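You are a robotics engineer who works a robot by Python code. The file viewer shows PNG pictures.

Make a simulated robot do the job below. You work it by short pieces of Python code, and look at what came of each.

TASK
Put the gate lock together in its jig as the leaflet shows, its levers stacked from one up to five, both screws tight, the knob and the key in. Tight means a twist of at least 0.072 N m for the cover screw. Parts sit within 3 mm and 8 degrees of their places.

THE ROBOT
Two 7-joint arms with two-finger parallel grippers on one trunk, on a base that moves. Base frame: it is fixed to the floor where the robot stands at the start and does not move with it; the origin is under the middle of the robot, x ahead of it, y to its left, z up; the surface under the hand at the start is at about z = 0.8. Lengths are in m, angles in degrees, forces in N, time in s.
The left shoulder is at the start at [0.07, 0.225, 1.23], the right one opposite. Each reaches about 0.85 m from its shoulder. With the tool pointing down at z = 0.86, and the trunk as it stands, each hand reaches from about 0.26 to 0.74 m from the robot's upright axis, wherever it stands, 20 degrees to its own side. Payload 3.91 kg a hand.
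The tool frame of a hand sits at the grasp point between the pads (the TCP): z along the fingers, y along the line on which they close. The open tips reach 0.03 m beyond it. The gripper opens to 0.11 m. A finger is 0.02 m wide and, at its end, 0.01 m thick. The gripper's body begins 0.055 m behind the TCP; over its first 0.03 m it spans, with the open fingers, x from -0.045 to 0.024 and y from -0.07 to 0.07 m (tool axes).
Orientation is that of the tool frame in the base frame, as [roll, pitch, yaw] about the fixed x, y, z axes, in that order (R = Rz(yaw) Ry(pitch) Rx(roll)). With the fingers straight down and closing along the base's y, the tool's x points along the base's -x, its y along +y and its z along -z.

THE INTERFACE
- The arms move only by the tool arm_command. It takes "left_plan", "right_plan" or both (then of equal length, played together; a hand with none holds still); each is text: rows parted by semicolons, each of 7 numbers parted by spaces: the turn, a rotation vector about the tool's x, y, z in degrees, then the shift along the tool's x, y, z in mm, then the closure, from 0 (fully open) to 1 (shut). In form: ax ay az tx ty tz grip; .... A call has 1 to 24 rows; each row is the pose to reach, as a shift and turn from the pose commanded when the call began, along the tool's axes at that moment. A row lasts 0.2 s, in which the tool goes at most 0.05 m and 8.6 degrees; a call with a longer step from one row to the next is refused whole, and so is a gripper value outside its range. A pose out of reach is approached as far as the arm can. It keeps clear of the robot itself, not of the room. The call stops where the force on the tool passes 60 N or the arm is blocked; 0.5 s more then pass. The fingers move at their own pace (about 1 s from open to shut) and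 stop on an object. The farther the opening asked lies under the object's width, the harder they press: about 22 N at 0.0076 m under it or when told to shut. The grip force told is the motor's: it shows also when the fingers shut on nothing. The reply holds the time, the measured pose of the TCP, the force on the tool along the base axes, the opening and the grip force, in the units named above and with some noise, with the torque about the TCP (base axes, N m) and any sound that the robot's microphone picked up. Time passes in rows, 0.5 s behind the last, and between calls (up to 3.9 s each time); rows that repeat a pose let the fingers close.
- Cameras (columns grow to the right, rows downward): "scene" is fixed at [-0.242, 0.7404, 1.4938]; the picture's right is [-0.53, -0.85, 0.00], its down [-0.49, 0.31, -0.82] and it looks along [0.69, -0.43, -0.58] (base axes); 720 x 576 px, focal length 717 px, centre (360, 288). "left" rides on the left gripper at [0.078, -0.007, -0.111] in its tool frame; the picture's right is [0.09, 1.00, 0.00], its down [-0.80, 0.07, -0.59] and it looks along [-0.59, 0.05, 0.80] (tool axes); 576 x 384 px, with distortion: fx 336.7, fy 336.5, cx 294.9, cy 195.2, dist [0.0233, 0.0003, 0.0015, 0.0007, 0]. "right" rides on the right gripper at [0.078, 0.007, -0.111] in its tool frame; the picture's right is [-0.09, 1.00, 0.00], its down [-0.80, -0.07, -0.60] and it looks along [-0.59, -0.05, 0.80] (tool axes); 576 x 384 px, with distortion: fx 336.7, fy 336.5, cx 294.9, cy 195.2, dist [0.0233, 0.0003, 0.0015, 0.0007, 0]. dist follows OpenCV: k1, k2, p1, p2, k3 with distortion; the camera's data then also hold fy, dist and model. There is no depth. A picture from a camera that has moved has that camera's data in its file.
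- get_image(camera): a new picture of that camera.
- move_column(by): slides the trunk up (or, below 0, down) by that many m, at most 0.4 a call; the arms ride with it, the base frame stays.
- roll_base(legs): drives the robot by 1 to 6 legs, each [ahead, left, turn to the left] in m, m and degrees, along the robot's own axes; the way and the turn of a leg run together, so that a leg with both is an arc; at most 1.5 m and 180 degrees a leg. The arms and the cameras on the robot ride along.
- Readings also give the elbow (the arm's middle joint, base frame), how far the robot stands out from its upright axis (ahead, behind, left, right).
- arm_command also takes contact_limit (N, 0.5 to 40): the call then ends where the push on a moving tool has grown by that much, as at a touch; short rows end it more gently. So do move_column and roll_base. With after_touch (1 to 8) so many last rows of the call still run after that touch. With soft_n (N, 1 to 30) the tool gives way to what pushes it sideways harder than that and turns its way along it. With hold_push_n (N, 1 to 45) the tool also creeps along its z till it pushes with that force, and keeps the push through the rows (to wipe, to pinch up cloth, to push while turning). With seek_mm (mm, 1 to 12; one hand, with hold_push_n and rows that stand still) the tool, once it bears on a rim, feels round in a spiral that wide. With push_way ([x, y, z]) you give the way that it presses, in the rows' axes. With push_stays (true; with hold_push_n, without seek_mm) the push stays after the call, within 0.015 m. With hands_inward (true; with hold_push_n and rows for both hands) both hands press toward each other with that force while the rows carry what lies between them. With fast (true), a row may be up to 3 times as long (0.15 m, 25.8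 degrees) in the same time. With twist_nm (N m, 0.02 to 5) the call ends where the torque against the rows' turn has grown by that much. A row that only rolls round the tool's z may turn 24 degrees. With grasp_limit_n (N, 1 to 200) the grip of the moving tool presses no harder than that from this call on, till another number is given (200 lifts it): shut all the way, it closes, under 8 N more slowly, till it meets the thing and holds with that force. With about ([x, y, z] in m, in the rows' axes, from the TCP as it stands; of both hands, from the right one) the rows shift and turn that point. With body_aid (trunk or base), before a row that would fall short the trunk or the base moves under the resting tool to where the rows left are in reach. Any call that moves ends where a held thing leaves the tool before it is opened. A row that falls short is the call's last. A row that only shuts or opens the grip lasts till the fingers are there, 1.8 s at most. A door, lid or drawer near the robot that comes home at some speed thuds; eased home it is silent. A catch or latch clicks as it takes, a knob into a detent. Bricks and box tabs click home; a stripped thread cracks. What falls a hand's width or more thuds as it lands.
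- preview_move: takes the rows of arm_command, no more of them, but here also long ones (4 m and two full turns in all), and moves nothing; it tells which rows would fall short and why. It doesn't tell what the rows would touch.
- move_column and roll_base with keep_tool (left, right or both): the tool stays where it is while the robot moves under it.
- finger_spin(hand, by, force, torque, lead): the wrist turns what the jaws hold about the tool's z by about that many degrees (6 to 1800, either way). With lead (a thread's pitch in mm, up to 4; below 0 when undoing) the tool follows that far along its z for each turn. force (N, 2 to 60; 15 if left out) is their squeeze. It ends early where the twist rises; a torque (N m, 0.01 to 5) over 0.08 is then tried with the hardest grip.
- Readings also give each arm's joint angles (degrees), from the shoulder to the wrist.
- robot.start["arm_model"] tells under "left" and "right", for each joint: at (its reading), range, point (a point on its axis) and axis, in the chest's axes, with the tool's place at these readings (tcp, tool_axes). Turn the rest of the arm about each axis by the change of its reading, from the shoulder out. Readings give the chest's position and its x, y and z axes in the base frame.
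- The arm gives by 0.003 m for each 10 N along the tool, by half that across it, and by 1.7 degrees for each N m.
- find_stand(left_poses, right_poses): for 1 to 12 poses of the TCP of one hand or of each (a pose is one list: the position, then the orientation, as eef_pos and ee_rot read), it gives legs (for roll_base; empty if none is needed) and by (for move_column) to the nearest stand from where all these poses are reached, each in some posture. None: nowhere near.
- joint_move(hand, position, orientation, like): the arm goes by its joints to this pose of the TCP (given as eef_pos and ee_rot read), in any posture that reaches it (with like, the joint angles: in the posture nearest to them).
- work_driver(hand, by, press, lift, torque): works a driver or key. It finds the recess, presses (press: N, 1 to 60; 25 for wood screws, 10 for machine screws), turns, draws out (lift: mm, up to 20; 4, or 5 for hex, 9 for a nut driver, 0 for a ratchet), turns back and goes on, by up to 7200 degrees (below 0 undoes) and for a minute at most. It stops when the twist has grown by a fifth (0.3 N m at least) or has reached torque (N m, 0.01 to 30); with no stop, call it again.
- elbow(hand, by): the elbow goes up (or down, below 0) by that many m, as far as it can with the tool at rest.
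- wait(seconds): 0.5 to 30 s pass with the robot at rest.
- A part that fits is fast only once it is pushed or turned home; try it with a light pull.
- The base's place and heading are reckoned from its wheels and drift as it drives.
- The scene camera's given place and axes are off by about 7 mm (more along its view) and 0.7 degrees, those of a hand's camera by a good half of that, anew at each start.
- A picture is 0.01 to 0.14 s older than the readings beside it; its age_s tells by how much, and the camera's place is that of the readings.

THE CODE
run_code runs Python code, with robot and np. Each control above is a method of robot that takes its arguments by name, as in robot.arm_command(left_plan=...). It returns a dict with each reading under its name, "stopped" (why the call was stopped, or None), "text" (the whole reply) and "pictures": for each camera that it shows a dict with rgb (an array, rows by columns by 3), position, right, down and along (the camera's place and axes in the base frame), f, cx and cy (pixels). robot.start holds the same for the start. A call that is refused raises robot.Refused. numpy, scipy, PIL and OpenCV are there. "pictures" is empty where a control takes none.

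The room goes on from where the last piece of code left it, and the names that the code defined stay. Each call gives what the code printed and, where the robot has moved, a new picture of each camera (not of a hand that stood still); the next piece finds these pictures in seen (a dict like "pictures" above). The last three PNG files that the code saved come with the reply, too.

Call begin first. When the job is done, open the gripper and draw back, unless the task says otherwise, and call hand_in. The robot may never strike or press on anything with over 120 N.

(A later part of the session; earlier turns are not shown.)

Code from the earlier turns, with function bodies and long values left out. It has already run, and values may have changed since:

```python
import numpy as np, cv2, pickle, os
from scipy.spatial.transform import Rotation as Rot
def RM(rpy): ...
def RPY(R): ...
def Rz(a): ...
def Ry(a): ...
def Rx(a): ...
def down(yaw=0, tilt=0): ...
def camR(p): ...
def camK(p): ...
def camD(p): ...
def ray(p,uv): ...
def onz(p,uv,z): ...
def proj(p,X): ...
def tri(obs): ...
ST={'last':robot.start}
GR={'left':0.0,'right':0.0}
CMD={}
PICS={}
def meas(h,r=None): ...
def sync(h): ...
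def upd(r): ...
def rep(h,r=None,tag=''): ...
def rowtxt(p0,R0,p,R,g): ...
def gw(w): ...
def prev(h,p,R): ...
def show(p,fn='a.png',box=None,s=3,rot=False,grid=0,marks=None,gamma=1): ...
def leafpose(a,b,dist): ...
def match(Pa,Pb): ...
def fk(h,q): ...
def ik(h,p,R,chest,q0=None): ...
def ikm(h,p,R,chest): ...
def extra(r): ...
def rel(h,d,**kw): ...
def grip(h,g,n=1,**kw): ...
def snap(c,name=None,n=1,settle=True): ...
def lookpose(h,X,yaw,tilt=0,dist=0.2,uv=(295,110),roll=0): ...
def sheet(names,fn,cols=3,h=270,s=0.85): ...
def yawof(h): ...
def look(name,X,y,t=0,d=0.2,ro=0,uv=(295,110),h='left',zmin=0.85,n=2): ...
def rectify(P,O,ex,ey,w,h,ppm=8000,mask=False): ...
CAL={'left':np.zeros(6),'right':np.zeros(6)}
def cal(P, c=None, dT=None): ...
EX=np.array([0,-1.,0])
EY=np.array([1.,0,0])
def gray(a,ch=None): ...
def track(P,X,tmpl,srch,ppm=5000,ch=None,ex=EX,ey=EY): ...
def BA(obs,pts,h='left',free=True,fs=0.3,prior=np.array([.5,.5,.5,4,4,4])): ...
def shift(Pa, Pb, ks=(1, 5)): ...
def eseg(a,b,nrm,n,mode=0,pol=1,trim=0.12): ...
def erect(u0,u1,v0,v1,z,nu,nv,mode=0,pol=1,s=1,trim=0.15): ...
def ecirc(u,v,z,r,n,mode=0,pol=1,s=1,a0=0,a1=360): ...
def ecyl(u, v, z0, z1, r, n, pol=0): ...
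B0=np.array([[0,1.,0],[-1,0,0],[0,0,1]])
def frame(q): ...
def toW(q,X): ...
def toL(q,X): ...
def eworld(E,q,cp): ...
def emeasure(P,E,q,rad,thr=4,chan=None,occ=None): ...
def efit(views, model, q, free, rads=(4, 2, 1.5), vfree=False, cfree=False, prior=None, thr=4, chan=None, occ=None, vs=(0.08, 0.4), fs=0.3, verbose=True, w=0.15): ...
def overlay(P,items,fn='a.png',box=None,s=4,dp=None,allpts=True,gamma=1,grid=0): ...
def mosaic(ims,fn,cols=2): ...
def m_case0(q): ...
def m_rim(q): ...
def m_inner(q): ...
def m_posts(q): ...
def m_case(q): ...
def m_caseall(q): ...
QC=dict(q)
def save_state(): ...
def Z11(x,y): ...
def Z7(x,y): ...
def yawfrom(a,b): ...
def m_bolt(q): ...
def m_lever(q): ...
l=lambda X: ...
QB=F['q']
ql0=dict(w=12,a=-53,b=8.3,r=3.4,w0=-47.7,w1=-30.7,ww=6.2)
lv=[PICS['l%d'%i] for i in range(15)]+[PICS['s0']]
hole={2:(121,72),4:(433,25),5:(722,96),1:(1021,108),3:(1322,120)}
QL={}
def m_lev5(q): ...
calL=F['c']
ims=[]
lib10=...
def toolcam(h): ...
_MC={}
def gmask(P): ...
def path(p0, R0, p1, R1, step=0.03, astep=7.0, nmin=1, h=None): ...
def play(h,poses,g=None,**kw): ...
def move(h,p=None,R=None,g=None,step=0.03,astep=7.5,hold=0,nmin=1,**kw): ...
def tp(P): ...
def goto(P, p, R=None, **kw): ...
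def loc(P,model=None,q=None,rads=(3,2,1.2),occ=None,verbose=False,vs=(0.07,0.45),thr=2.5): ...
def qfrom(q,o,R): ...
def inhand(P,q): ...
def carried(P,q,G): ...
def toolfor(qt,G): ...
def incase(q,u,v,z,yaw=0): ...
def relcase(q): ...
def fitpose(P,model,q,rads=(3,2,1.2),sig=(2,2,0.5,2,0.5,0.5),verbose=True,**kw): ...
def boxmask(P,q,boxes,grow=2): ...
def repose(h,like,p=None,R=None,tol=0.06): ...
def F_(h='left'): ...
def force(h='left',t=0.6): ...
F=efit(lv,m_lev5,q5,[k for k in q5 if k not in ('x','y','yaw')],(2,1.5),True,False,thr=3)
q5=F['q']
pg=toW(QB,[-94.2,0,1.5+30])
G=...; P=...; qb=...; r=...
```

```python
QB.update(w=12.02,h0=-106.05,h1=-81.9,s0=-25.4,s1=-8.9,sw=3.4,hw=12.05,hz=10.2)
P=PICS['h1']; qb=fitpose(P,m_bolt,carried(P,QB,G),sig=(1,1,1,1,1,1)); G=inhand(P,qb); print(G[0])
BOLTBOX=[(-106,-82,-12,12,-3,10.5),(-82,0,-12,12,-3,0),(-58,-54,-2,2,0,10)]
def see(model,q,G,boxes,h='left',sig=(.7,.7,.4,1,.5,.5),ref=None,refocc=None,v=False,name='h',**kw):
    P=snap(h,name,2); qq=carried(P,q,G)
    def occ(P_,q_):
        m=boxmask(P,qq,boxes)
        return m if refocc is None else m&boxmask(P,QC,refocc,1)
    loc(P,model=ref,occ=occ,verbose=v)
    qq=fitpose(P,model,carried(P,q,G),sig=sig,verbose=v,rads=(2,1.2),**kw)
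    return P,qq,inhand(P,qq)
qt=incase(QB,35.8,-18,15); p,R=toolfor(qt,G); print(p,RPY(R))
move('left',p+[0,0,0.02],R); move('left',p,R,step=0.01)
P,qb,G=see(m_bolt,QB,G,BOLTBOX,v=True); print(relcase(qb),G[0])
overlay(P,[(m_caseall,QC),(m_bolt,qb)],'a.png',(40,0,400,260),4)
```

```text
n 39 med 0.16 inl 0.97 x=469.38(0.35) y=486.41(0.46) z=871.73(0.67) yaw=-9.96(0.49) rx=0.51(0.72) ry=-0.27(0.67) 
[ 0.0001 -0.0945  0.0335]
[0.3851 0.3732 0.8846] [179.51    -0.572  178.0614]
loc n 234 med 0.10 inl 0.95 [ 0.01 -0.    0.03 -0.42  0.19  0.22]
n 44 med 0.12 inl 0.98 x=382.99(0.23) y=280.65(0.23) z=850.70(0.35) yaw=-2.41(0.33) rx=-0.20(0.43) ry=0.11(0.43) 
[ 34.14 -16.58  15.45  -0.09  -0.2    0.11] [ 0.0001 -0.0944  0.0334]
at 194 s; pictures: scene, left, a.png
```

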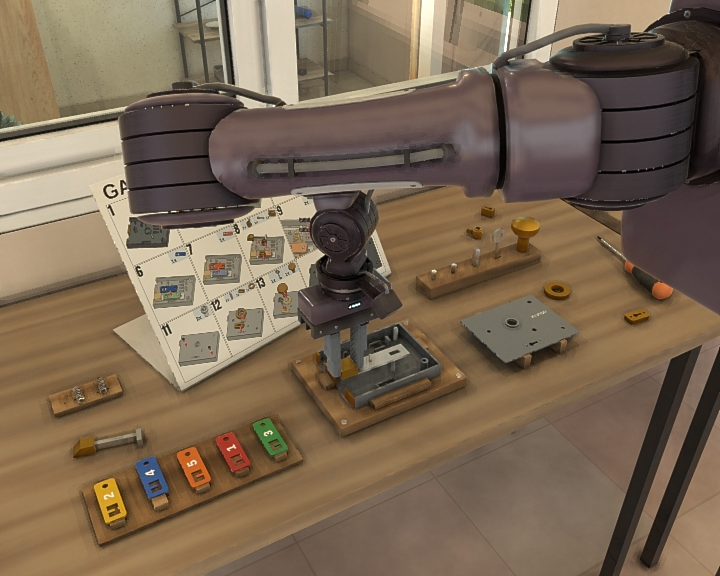

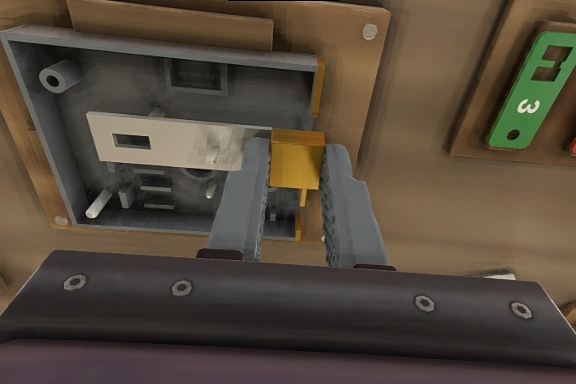

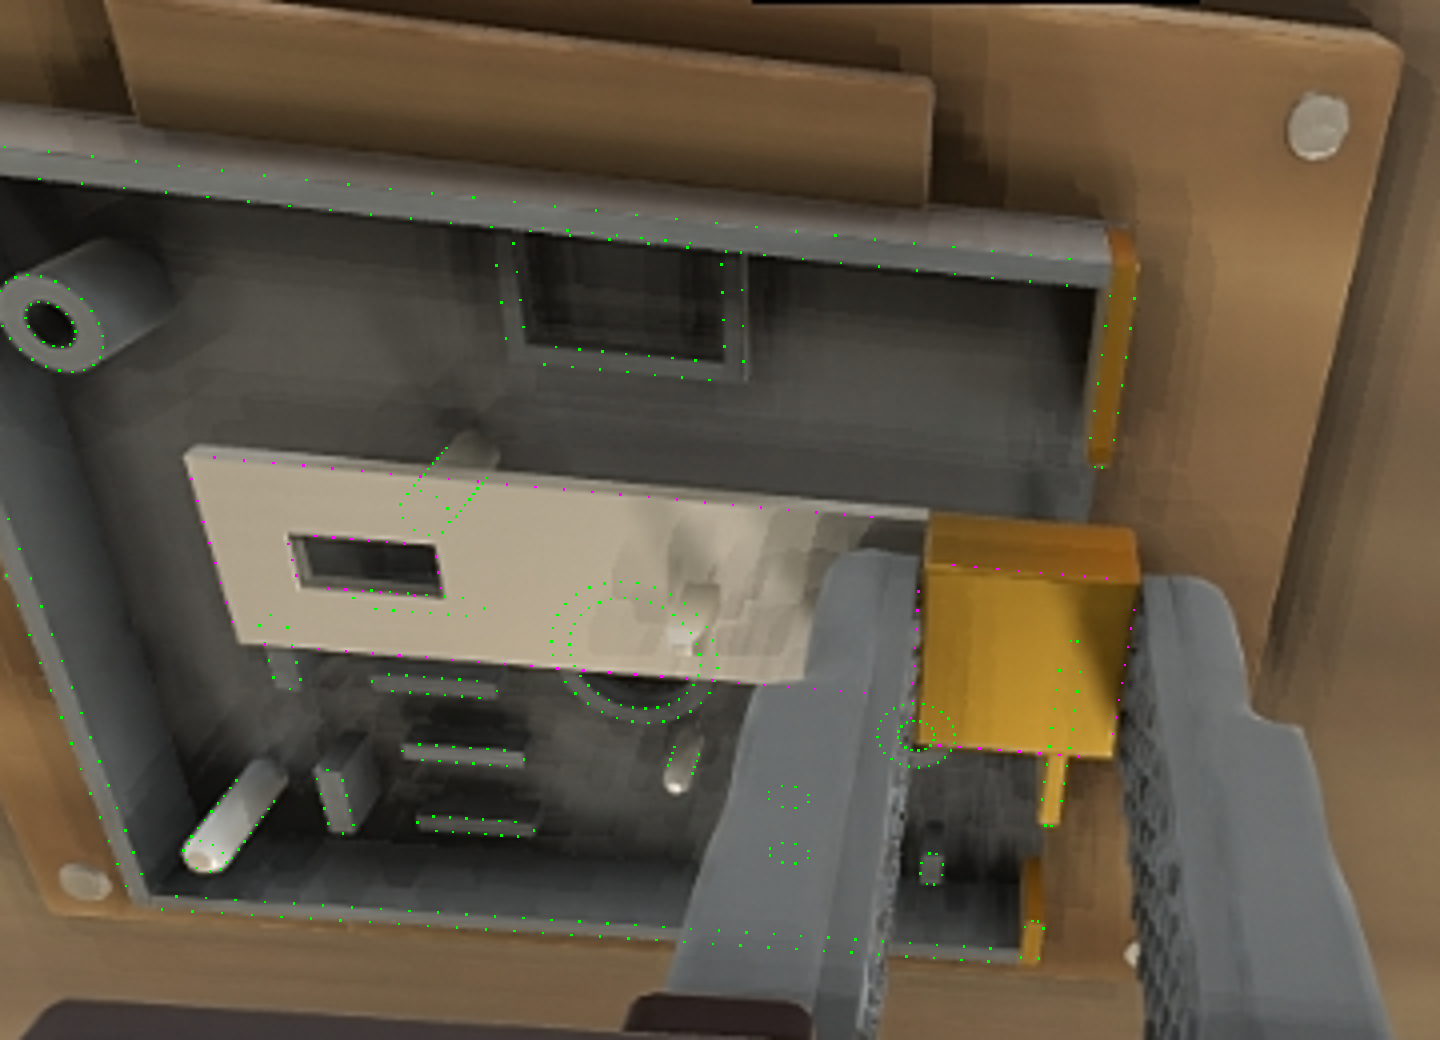

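```python
lib11=r'''
def see(model,q,G,boxes,h='left',sig=(.7,.7,.4,1,.5,.5),ref=None,refocc=None,v=False,name='h',refit=True,**kw):
    P=snap(h,name,2); qq=carried(P,q,G)
    def occ(P_,q_):
        m=boxmask(P,qq,boxes)
        return m if not refocc else m&boxmask(P,QC,refocc,1)
    P['F']=loc(P,model=ref,occ=occ,verbose=v); del P['F']['M']
    qq=carried(P,q,G)
    if refit: qq=fitpose(P,model,qq,sig=sig,verbose=v,rads=(2,1.2),**kw)
    return P,qq,inhand(P,qq)
class Job:
    # a held part: its model, its pose in the hand, and what hides the case
    def __init__(s,model,q,G,boxes,h='left',ref=None,refocc=None,level=True,**kw):
        s.model,s.q,s.G,s.boxes,s.h,s.ref,s.refocc,s.kw,s.level=model,q,G,boxes,h,ref,refocc,kw,level; s.P=None; s.G0=G
    def see(s,v=False,keep=False):
        s.P,s.qq,G=see(s.model,s.q,s.G,s.boxes,s.h,ref=s.ref,refocc=s.refocc,v=v,**s.kw); s.Gs=G
        if keep: s.G=G
        s.rc=relcase(s.qq); r=s.P['F']['res']
        print('  at',s.rc,'F',F_(s.h),'slip',((G[0]-s.G0[0])*1000).round(1),'n',len(r),'%.2f'%np.mean(r<.5))
        return s.rc
    def target(s,u,v,z,yaw=0):
        qt=incase(s.q,u,v,z,yaw)
        if not s.level: qt.update(rx=s.qq['rx'],ry=s.qq['ry'])
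        return qt
    def go(s,u,v,z,yaw=0,rot=True,**kw):
        qt=s.target(u,v,z,yaw)
        if rot:
            p,R=toolfor(qt,s.Gs); r=goto(s.P,p,R,**kw)
        else: r=rel(s.h,frame(qt)[0]-frame(s.qq)[0],**kw)
        if r['stopped']: print('  stop:',r['stopped'],r[s.h+'_wrist_force'])
        return r
    def servo(s,u,v,z,yaw=0,tol=0.3,atol=0.3,ztol=1.0,n=7,pt=(0,0),**kw):
        for i in range(n):
            e=s.rc[:4]-[u,v,z,yaw]; e[3]=(e[3]+180)%360-180
            if max(abs(e[0]),abs(e[1]))<tol and abs(e[2])<ztol and abs(e[3])<atol: return True
            r=s.go(u,v,z,yaw,rot=(abs(e[3])>atol*0.7 or i==0),step=0.005,hold=1,**kw); s.see()
            if r['stopped']: return False
        return False
    def show(s,fn='a.png',box=(90,0,500,260),sc=3.6,**kw):
        overlay(s.P,[(s.ref or m_caseall,QC),(s.model,s.qq)],fn,box,sc,**kw)
'''
open('lib11.py','w').write(lib11); exec(lib11)
J=Job(m_bolt,QB,G,BOLTBOX); J.see()
print(J.servo(35.6,-18,11,tol=0.25))
J.show(box=(40,0,400,260),sc=4)
```

```text
at [ 34.06 -16.6   15.62  -0.09  -0.22   0.12] F [-0.3  0.5 -1.5] slip [ 0.   0.  -0.1] n 235 0.97
  at [ 36.14 -18.27  11.26   0.25   0.02  -0.05] F [ 0.4 -0.3 -1.8] slip [ 0.1  0.  -0.1] n 248 0.96
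  at [ 35.53 -17.25  10.68   0.28   0.06  -0.06] F [-0.1 -0.8 -0.4] slip [ 0.   0.1 -0.1] n 247 0.98
  at [ 35.97 -17.62  11.57  -0.27   0.01   0.03] F [-0.2 -0.4 -0.3] slip [ 0.1  0.  -0.1] n 246 0.97
  at [ 34.84 -18.58  11.22  -0.2    0.05   0.05] F [ 1.3 -0.6 -0.2] slip [ 0.   0.1 -0.1] n 247 0.99
  at [ 35.61 -18.23  10.97  -0.25   0.05  -0.01] F [ 0.1  0.4 -1.6] slip [ 0.1  0.1 -0.1] n 250 0.98
True
at 200 s; pictures: scene, left, a.png
```

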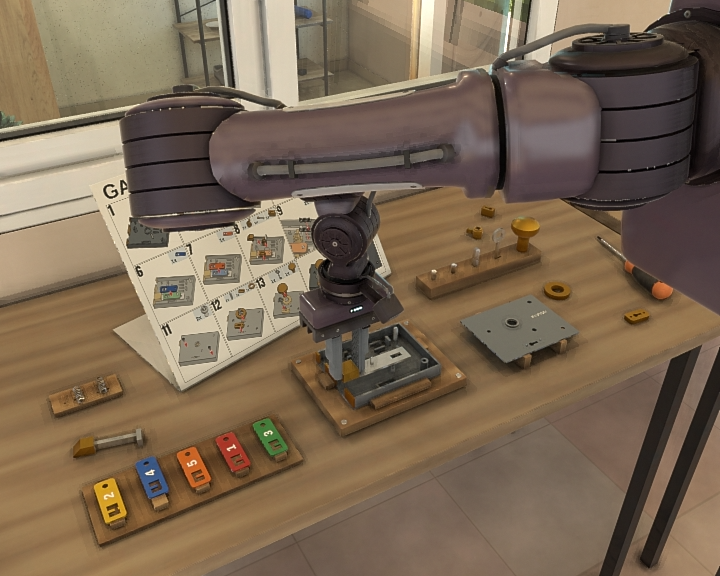

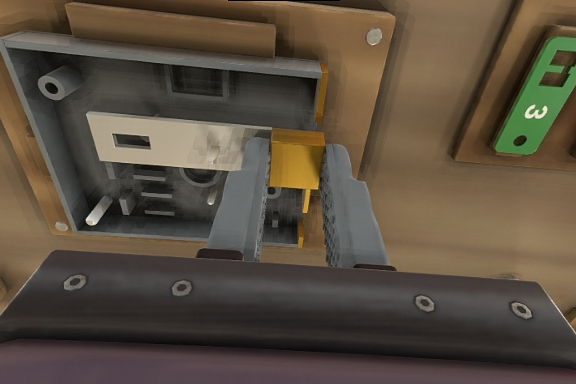

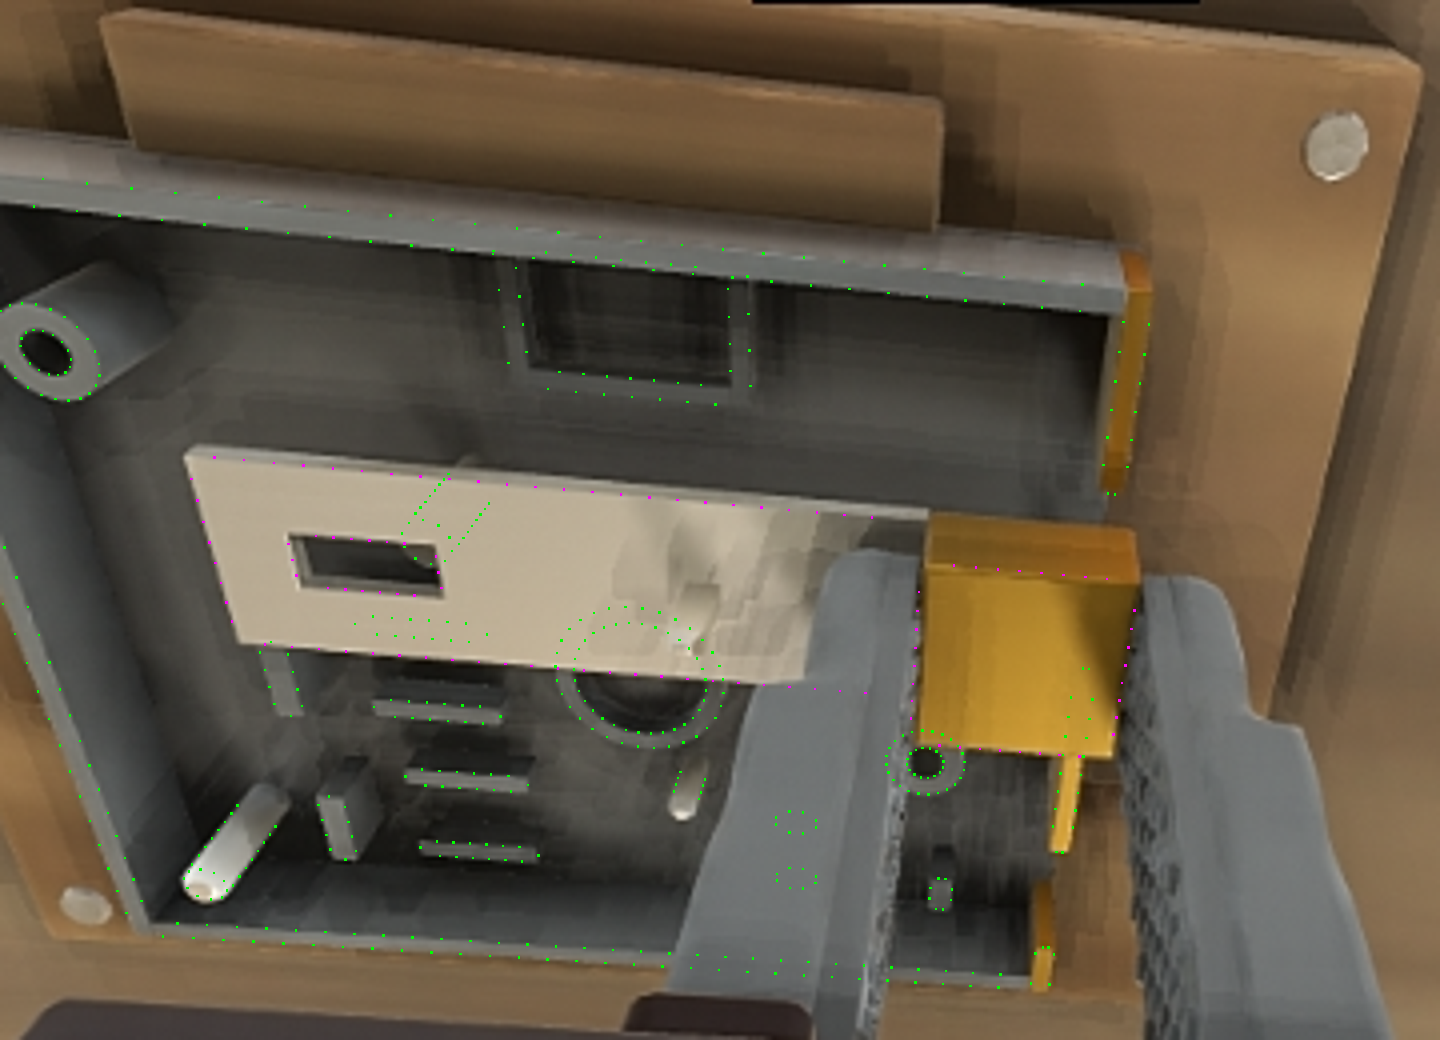

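```python
r=J.go(35.0,-18,4,rot=False,step=0.001,contact_limit=3,hold=1); J.see()
if not r['stopped']:
    J.servo(35.0,-18,4,tol=0.35,atol=0.4,contact_limit=3,n=4)
J.show(box=(40,0,400,260),sc=4)
```

```text
at [ 35.92 -17.98   3.72  -0.28   0.01  -0.04] F [-1.2 -0.3 -1.5] slip [ 0.1  0.1 -0.1] n 208 0.99
  at [ 35.25 -17.12   3.45   0.25  -0.03  -0.04] F [-0.5 -0.3 -0.7] slip [ 0.1  0.1 -0.1] n 203 0.99
  at [ 34.14 -18.02   3.14   0.25  -0.03  -0.06] F [ 0.   1.5 -1.4] slip [ 0.1  0.1 -0.1] n 206 0.99
  at [ 35.2  -17.7    4.41   0.25  -0.06  -0.06] F [-0.1  0.8 -0.2] slip [ 0.1  0.1 -0.1] n 207 0.98
at 206 s; pictures: scene, left, a.png
```

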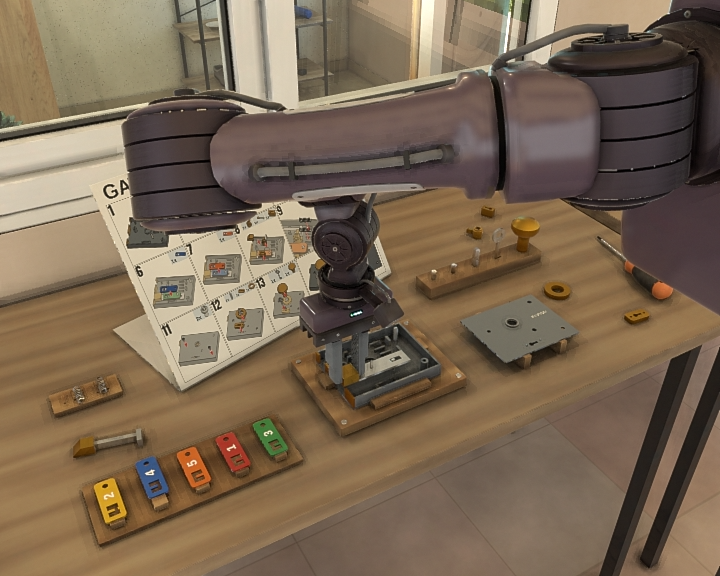

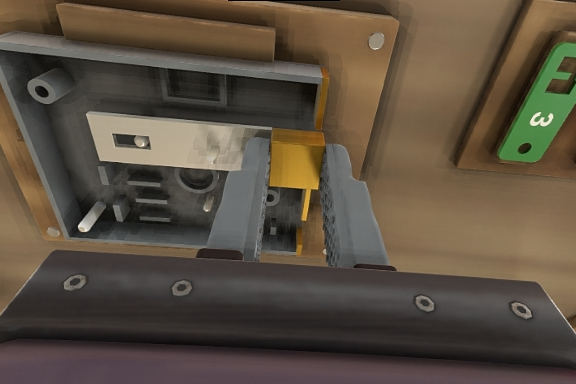

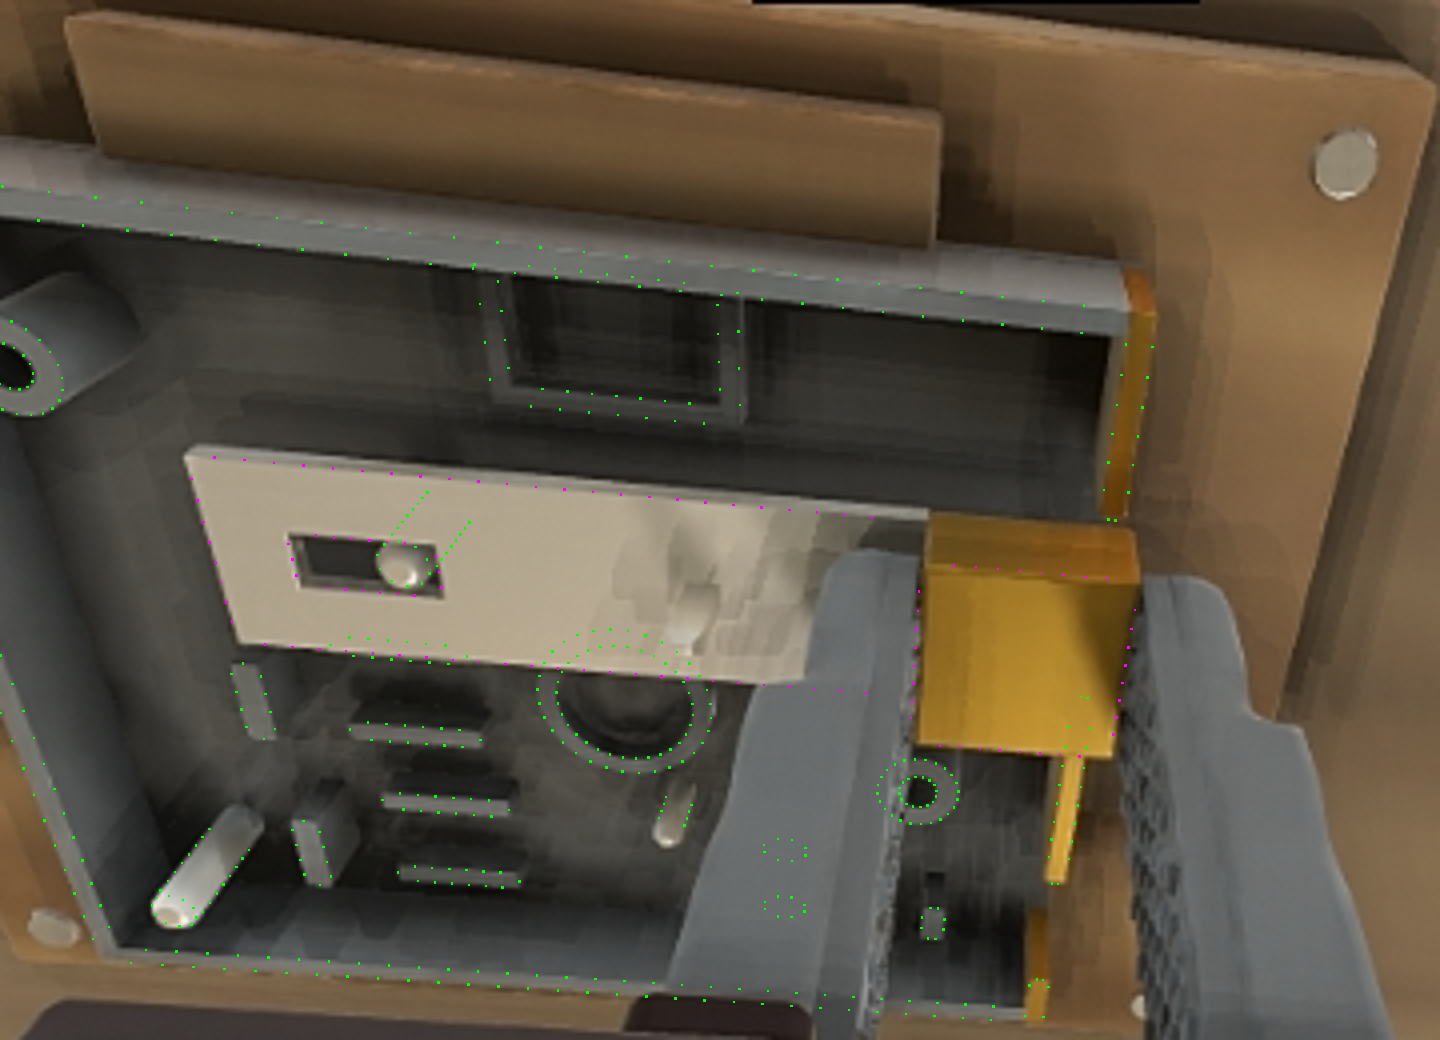

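```python
r=rel('left',[0,0,-0.008],step=0.001,contact_limit=3,hold=1); print(r['stopped']); J.see()
if not r['stopped']:
    r=J.go(35.5,-17.8,-11,rot=False,step=0.001,contact_limit=4,hold=1); J.see()
J.show(box=(40,0,400,260),sc=4)
```

```text
stopped in row 6 (left hand): the force on the tool changed by as much as was asked; the commanded pose now lies on the row's line, as far along as the tool got
  at [ 34.8  -17.77   1.95   0.23  -0.05  -0.07] F [-0.2  0.   0.3] slip [ 0.1  0.1 -0.1] n 207 0.98
at 208 s; pictures: scene, a.png
```

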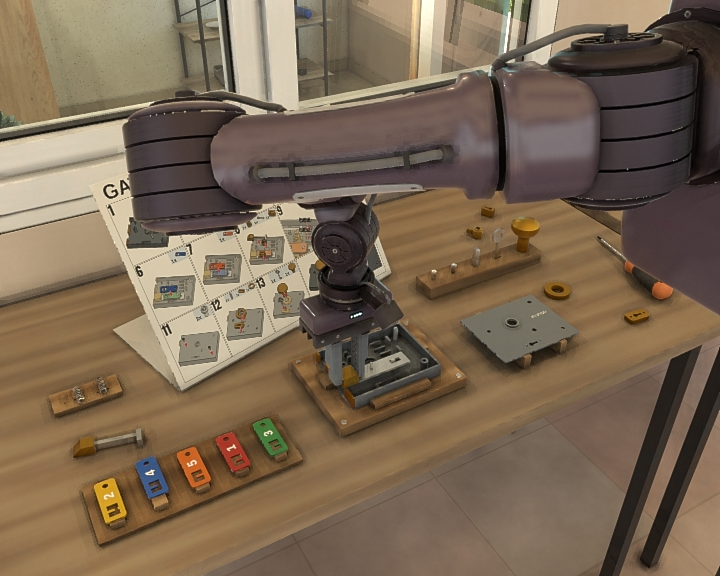

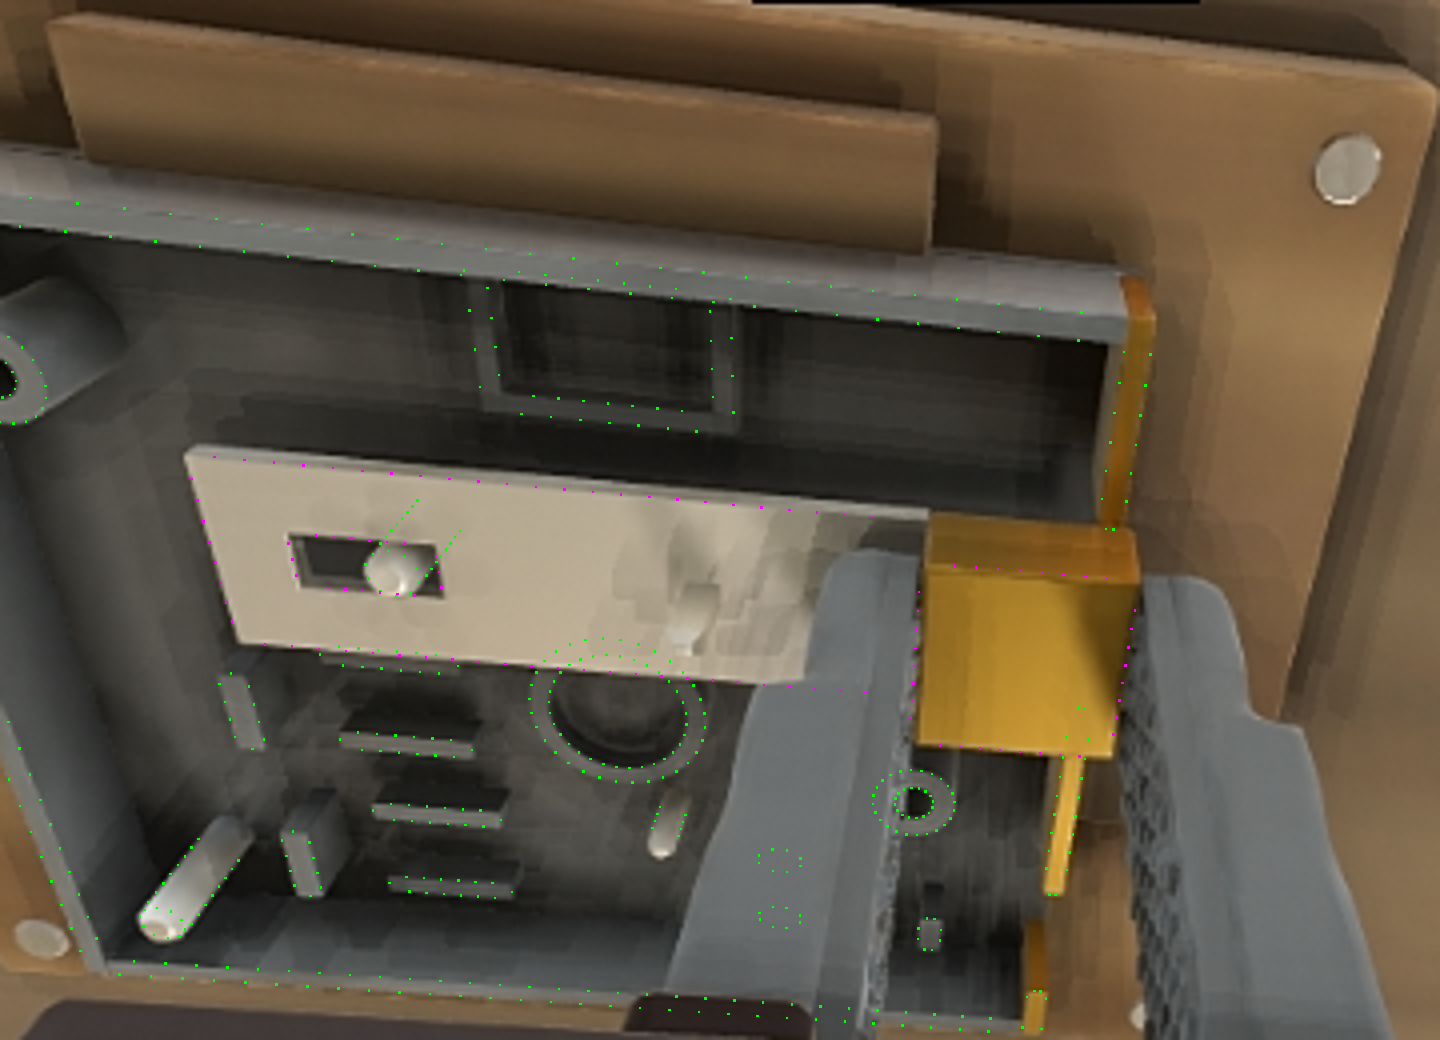

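```python
def ft(h='left',t=1.5):
    r=upd(robot.wait(seconds=t)); return np.array(r[h+'_wrist_force']),np.array(r[h+'_torque'])
print(ft(t=3))
rel('left',[0,0,-0.0015],step=0.001,hold=1); f,t=ft(t=3); print(f,t); J.see()
print('contact at (x,y) from TCP mm',-t[1]/f[2]*1000,t[0]/f[2]*1000)
```

```text
(array([-0.4,  0.5, -0.2]), array([ 0.  ,  0.01, -0.01]))
[0.  0.  4.4] [0.08 0.08 0.04]
  at [ 34.88 -17.7    1.84   0.21  -0.13  -0.04] F [-0.9 -0.2  4. ] slip [ 0.1  0.1 -0.1] n 208 0.97
contact at (x,y) from TCP mm -18.18181818181818 18.18181818181818
at 215 s; pictures: scene
```

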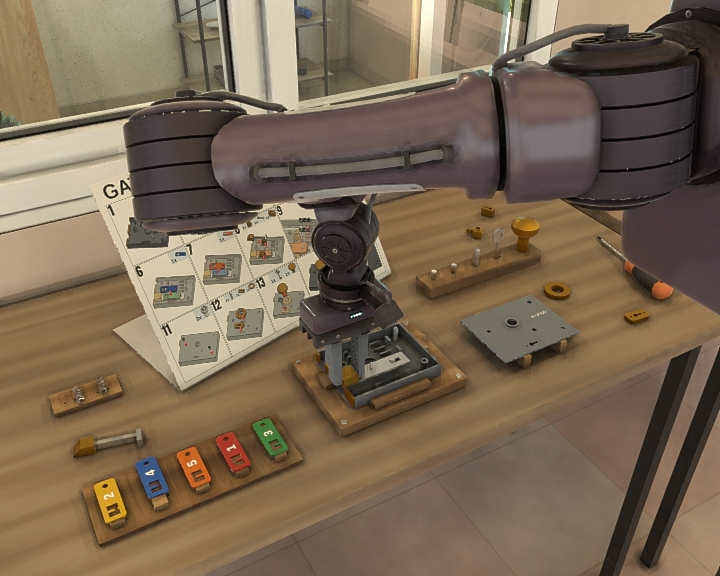

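```python
def swing(h,pivot,ang,d=(0,0,0),**kw):
    p,R=meas(h); pivot=np.array(pivot)
    return move(h,pivot+Rz(ang)@(p-pivot)+np.array(d),Rz(ang)@R,**kw)
swing('left',toW(QC,[14,-18,0]),-0.4,hold=1); J.see(); print(ft())
```

```text
at [ 34.83 -18.33   1.9   -0.22  -0.2   -0.01] F [ 0.6 -2.   1.9] slip [ 0.1  0.1 -0.1] n 210 0.97
(array([ 0. , -1.1,  2.9]), array([-0.03,  0.01,  0.  ]))
at 218 s; pictures: scene
```

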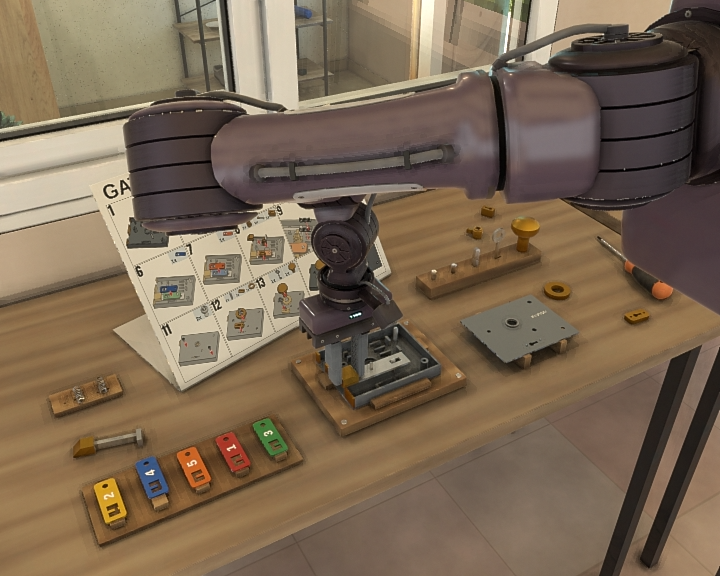

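```python
rel('left',[0,0,0.002],step=0.001,hold=1); J.see()
J.servo(34.8,-17.7,3.3,yaw=-0.2,tol=0.25,atol=0.5,ztol=0.8,n=5,contact_limit=3)
r=rel('left',[0,0,-0.008],step=0.001,contact_limit=3,hold=1); print(r['stopped']); J.see()
J.show(box=(40,0,400,260),sc=4)
```

```text
at [ 33.95 -18.3    2.5   -0.19  -0.12   0.01] F [ 0.6  0.9 -2.4] slip [ 0.1  0.1 -0.1] n 204 0.98
  at [ 35.49 -17.77   3.29  -0.3   -0.19   0.05] F [ 0.2 -0.3 -1.3] slip [ 0.1  0.1 -0.1] n 210 0.99
  at [ 34.53 -17.71   2.97  -0.23  -0.17   0.07] F [-0.2 -0.6 -1. ] slip [ 0.1  0.1 -0.1] n 206 0.98
  at [ 34.61 -17.68   3.01  -0.23  -0.16   0.07] F [ 0.6 -0.2  0.2] slip [ 0.1  0.1 -0.1] n 206 0.97
None
  at [ 35.37 -17.75  -3.42  -0.27  -0.15   0.01] F [ 0.4 -0.1 -1.1] slip [ 0.1  0.1 -0.1] n 213 0.99
at 225 s; pictures: scene, left, a.png
```

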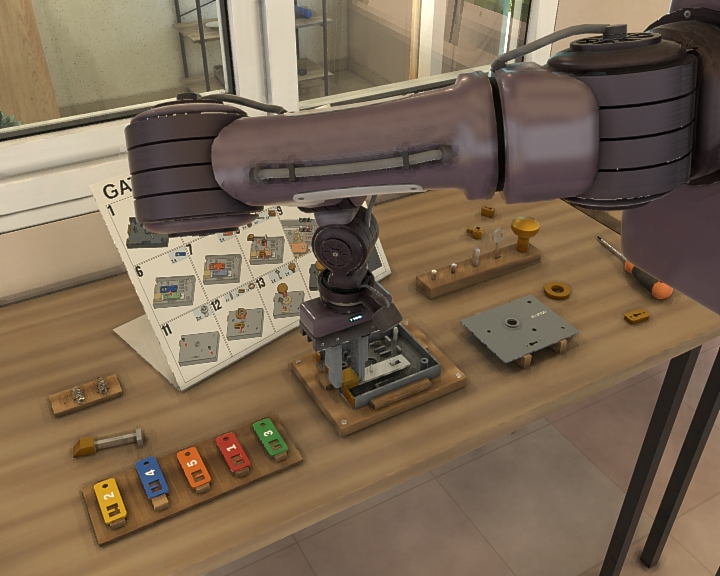

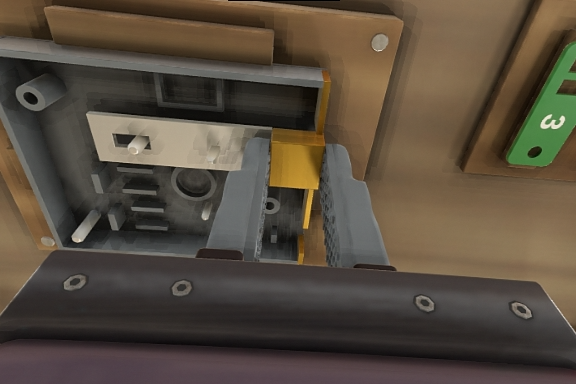

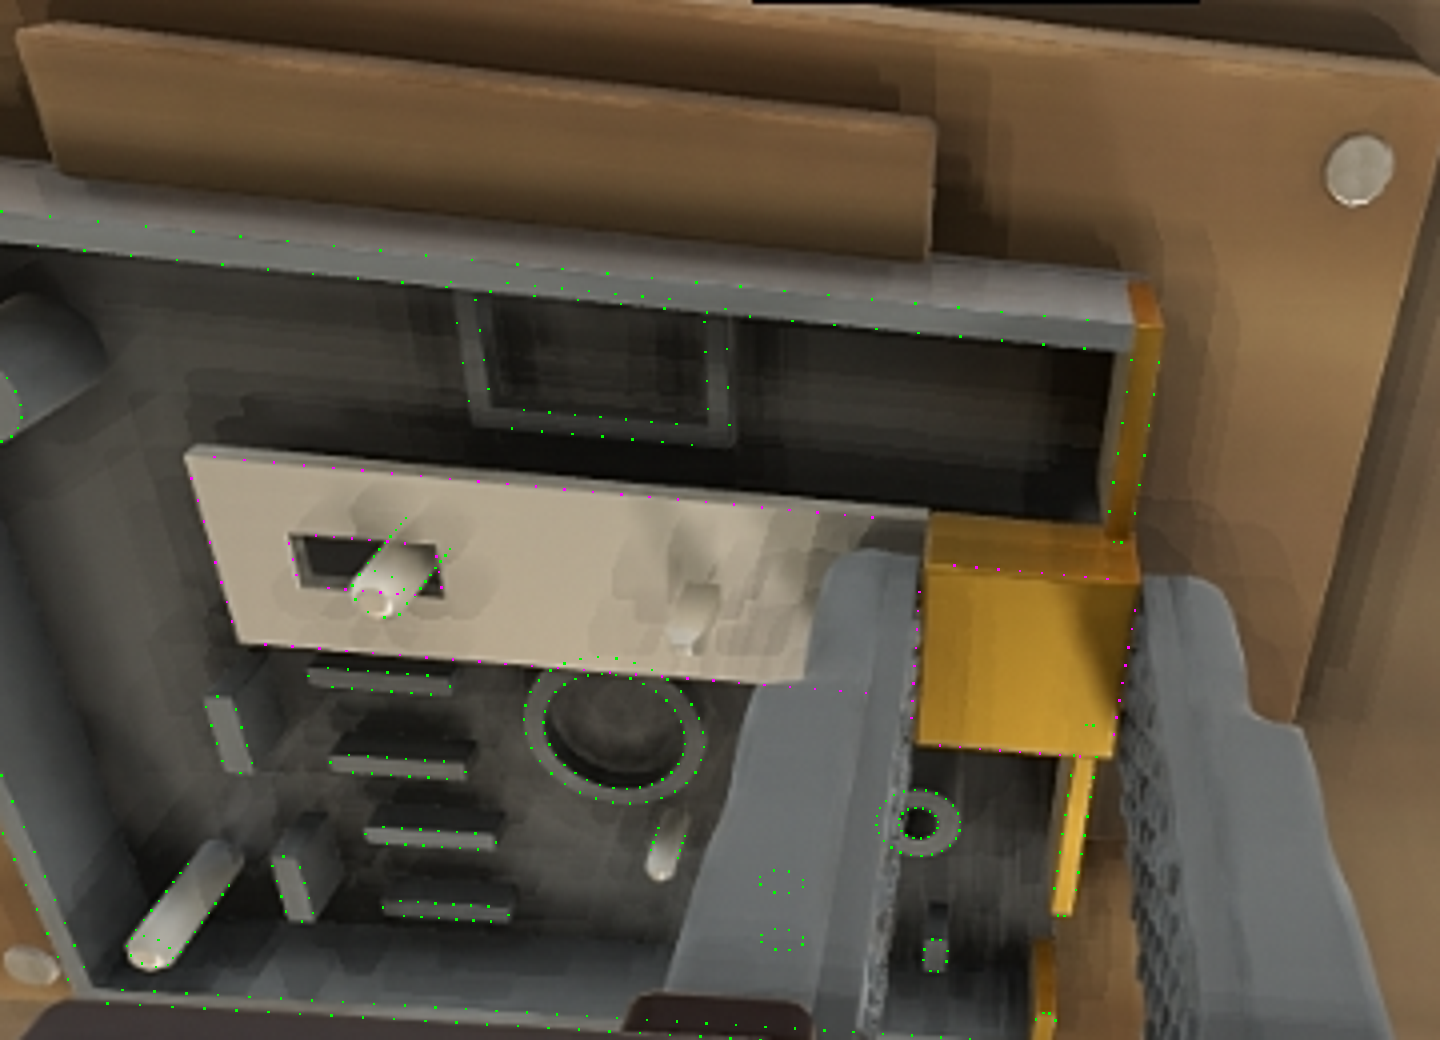

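```python
r=J.go(35.6,-17.7,-17,rot=False,step=0.001,contact_limit=3.5,hold=1); J.see()
print(ft())
```

```text
stop: stopped in row 13 (left hand): the force on the tool changed by as much as was asked; the commanded pose now lies on the row's line, as far along as the tool got [0.0, 0.1, -0.4]
  at [ 35.14 -18.21 -13.91  -0.31   0.11  -0.13] F [-0.4 -0.8  1. ] slip [ 0.   0.  -0.1] n 178 1.00
(array([0.1, 1.1, 0.6]), array([-0.12, -0.02,  0.06]))
at 230 s; pictures: scene, left
```

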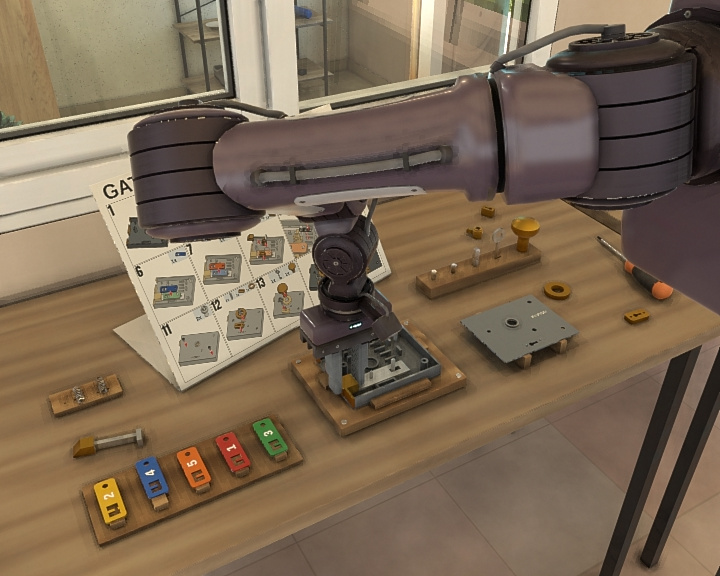

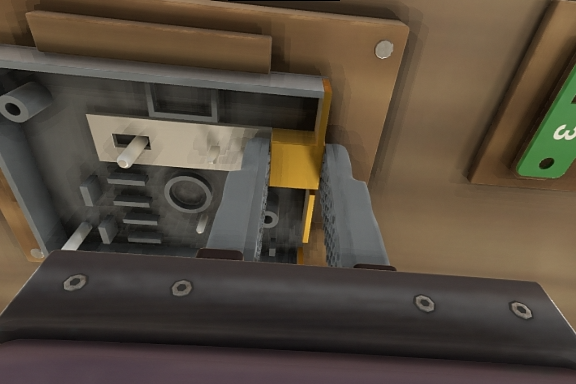

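```python
U=frame(QC)[1][:,0]; V=frame(QC)[1][:,1]
rel('left',U*0.0010+[0,0,0.0003],step=0.001,hold=1); J.see(); print(ft())
if J.rc[0]<35.7:
    rel('left',U*0.0007,step=0.001,hold=1); J.see(); print(ft())
grip('left',gw(0.032)); rel('left',[0,0,0.03],step=0.006); rel('left',[0,0,0.02],g=gw(0.06))
P=look('k1',toW(QC,[-15,-15,-10]),0,15,0.19,zmin=0.86); 
qb=incase(QB,36,-18,-13.9); loc(P,occ=lambda P_,q_:boxmask(P,qb,BOLTBOX),verbose=True); qb=fitpose(P,m_bolt,qb); print(relcase(qb))
overlay(P,[(m_caseall,QC),(m_bolt,qb)],'a.png',(120,0,460,260),4.2)
```

```text
at [ 36.56 -17.73 -13.93  -0.31   0.01  -0.02] F [ 0.1 -0.3  0.4] slip [ 0.  -0.  -0.1] n 187 0.98
(array([ 0.2, -0.2,  0.3]), array([-0.11, -0.01,  0.  ]))
k1 [0.4099 0.3303 0.8916] [83.3, 40.9, -110.4, 93.4, -74.7, 5.2, 142.0] [0.0015, 0.12, 1.3041]
loc n 276 med 0.10 inl 0.99 [ 0.02  0.    0.05 -0.03  0.42  0.37]
n 57 med 0.12 inl 1.0 x=381.63(0.15) y=279.07(0.12) z=821.69(0.37) yaw=-2.28(0.16) rx=0.07(0.47) ry=0.21(0.41) 
[ 35.77 -17.87 -13.55   0.04   0.07   0.21]
at 237 s; pictures: scene, left, a.png
```

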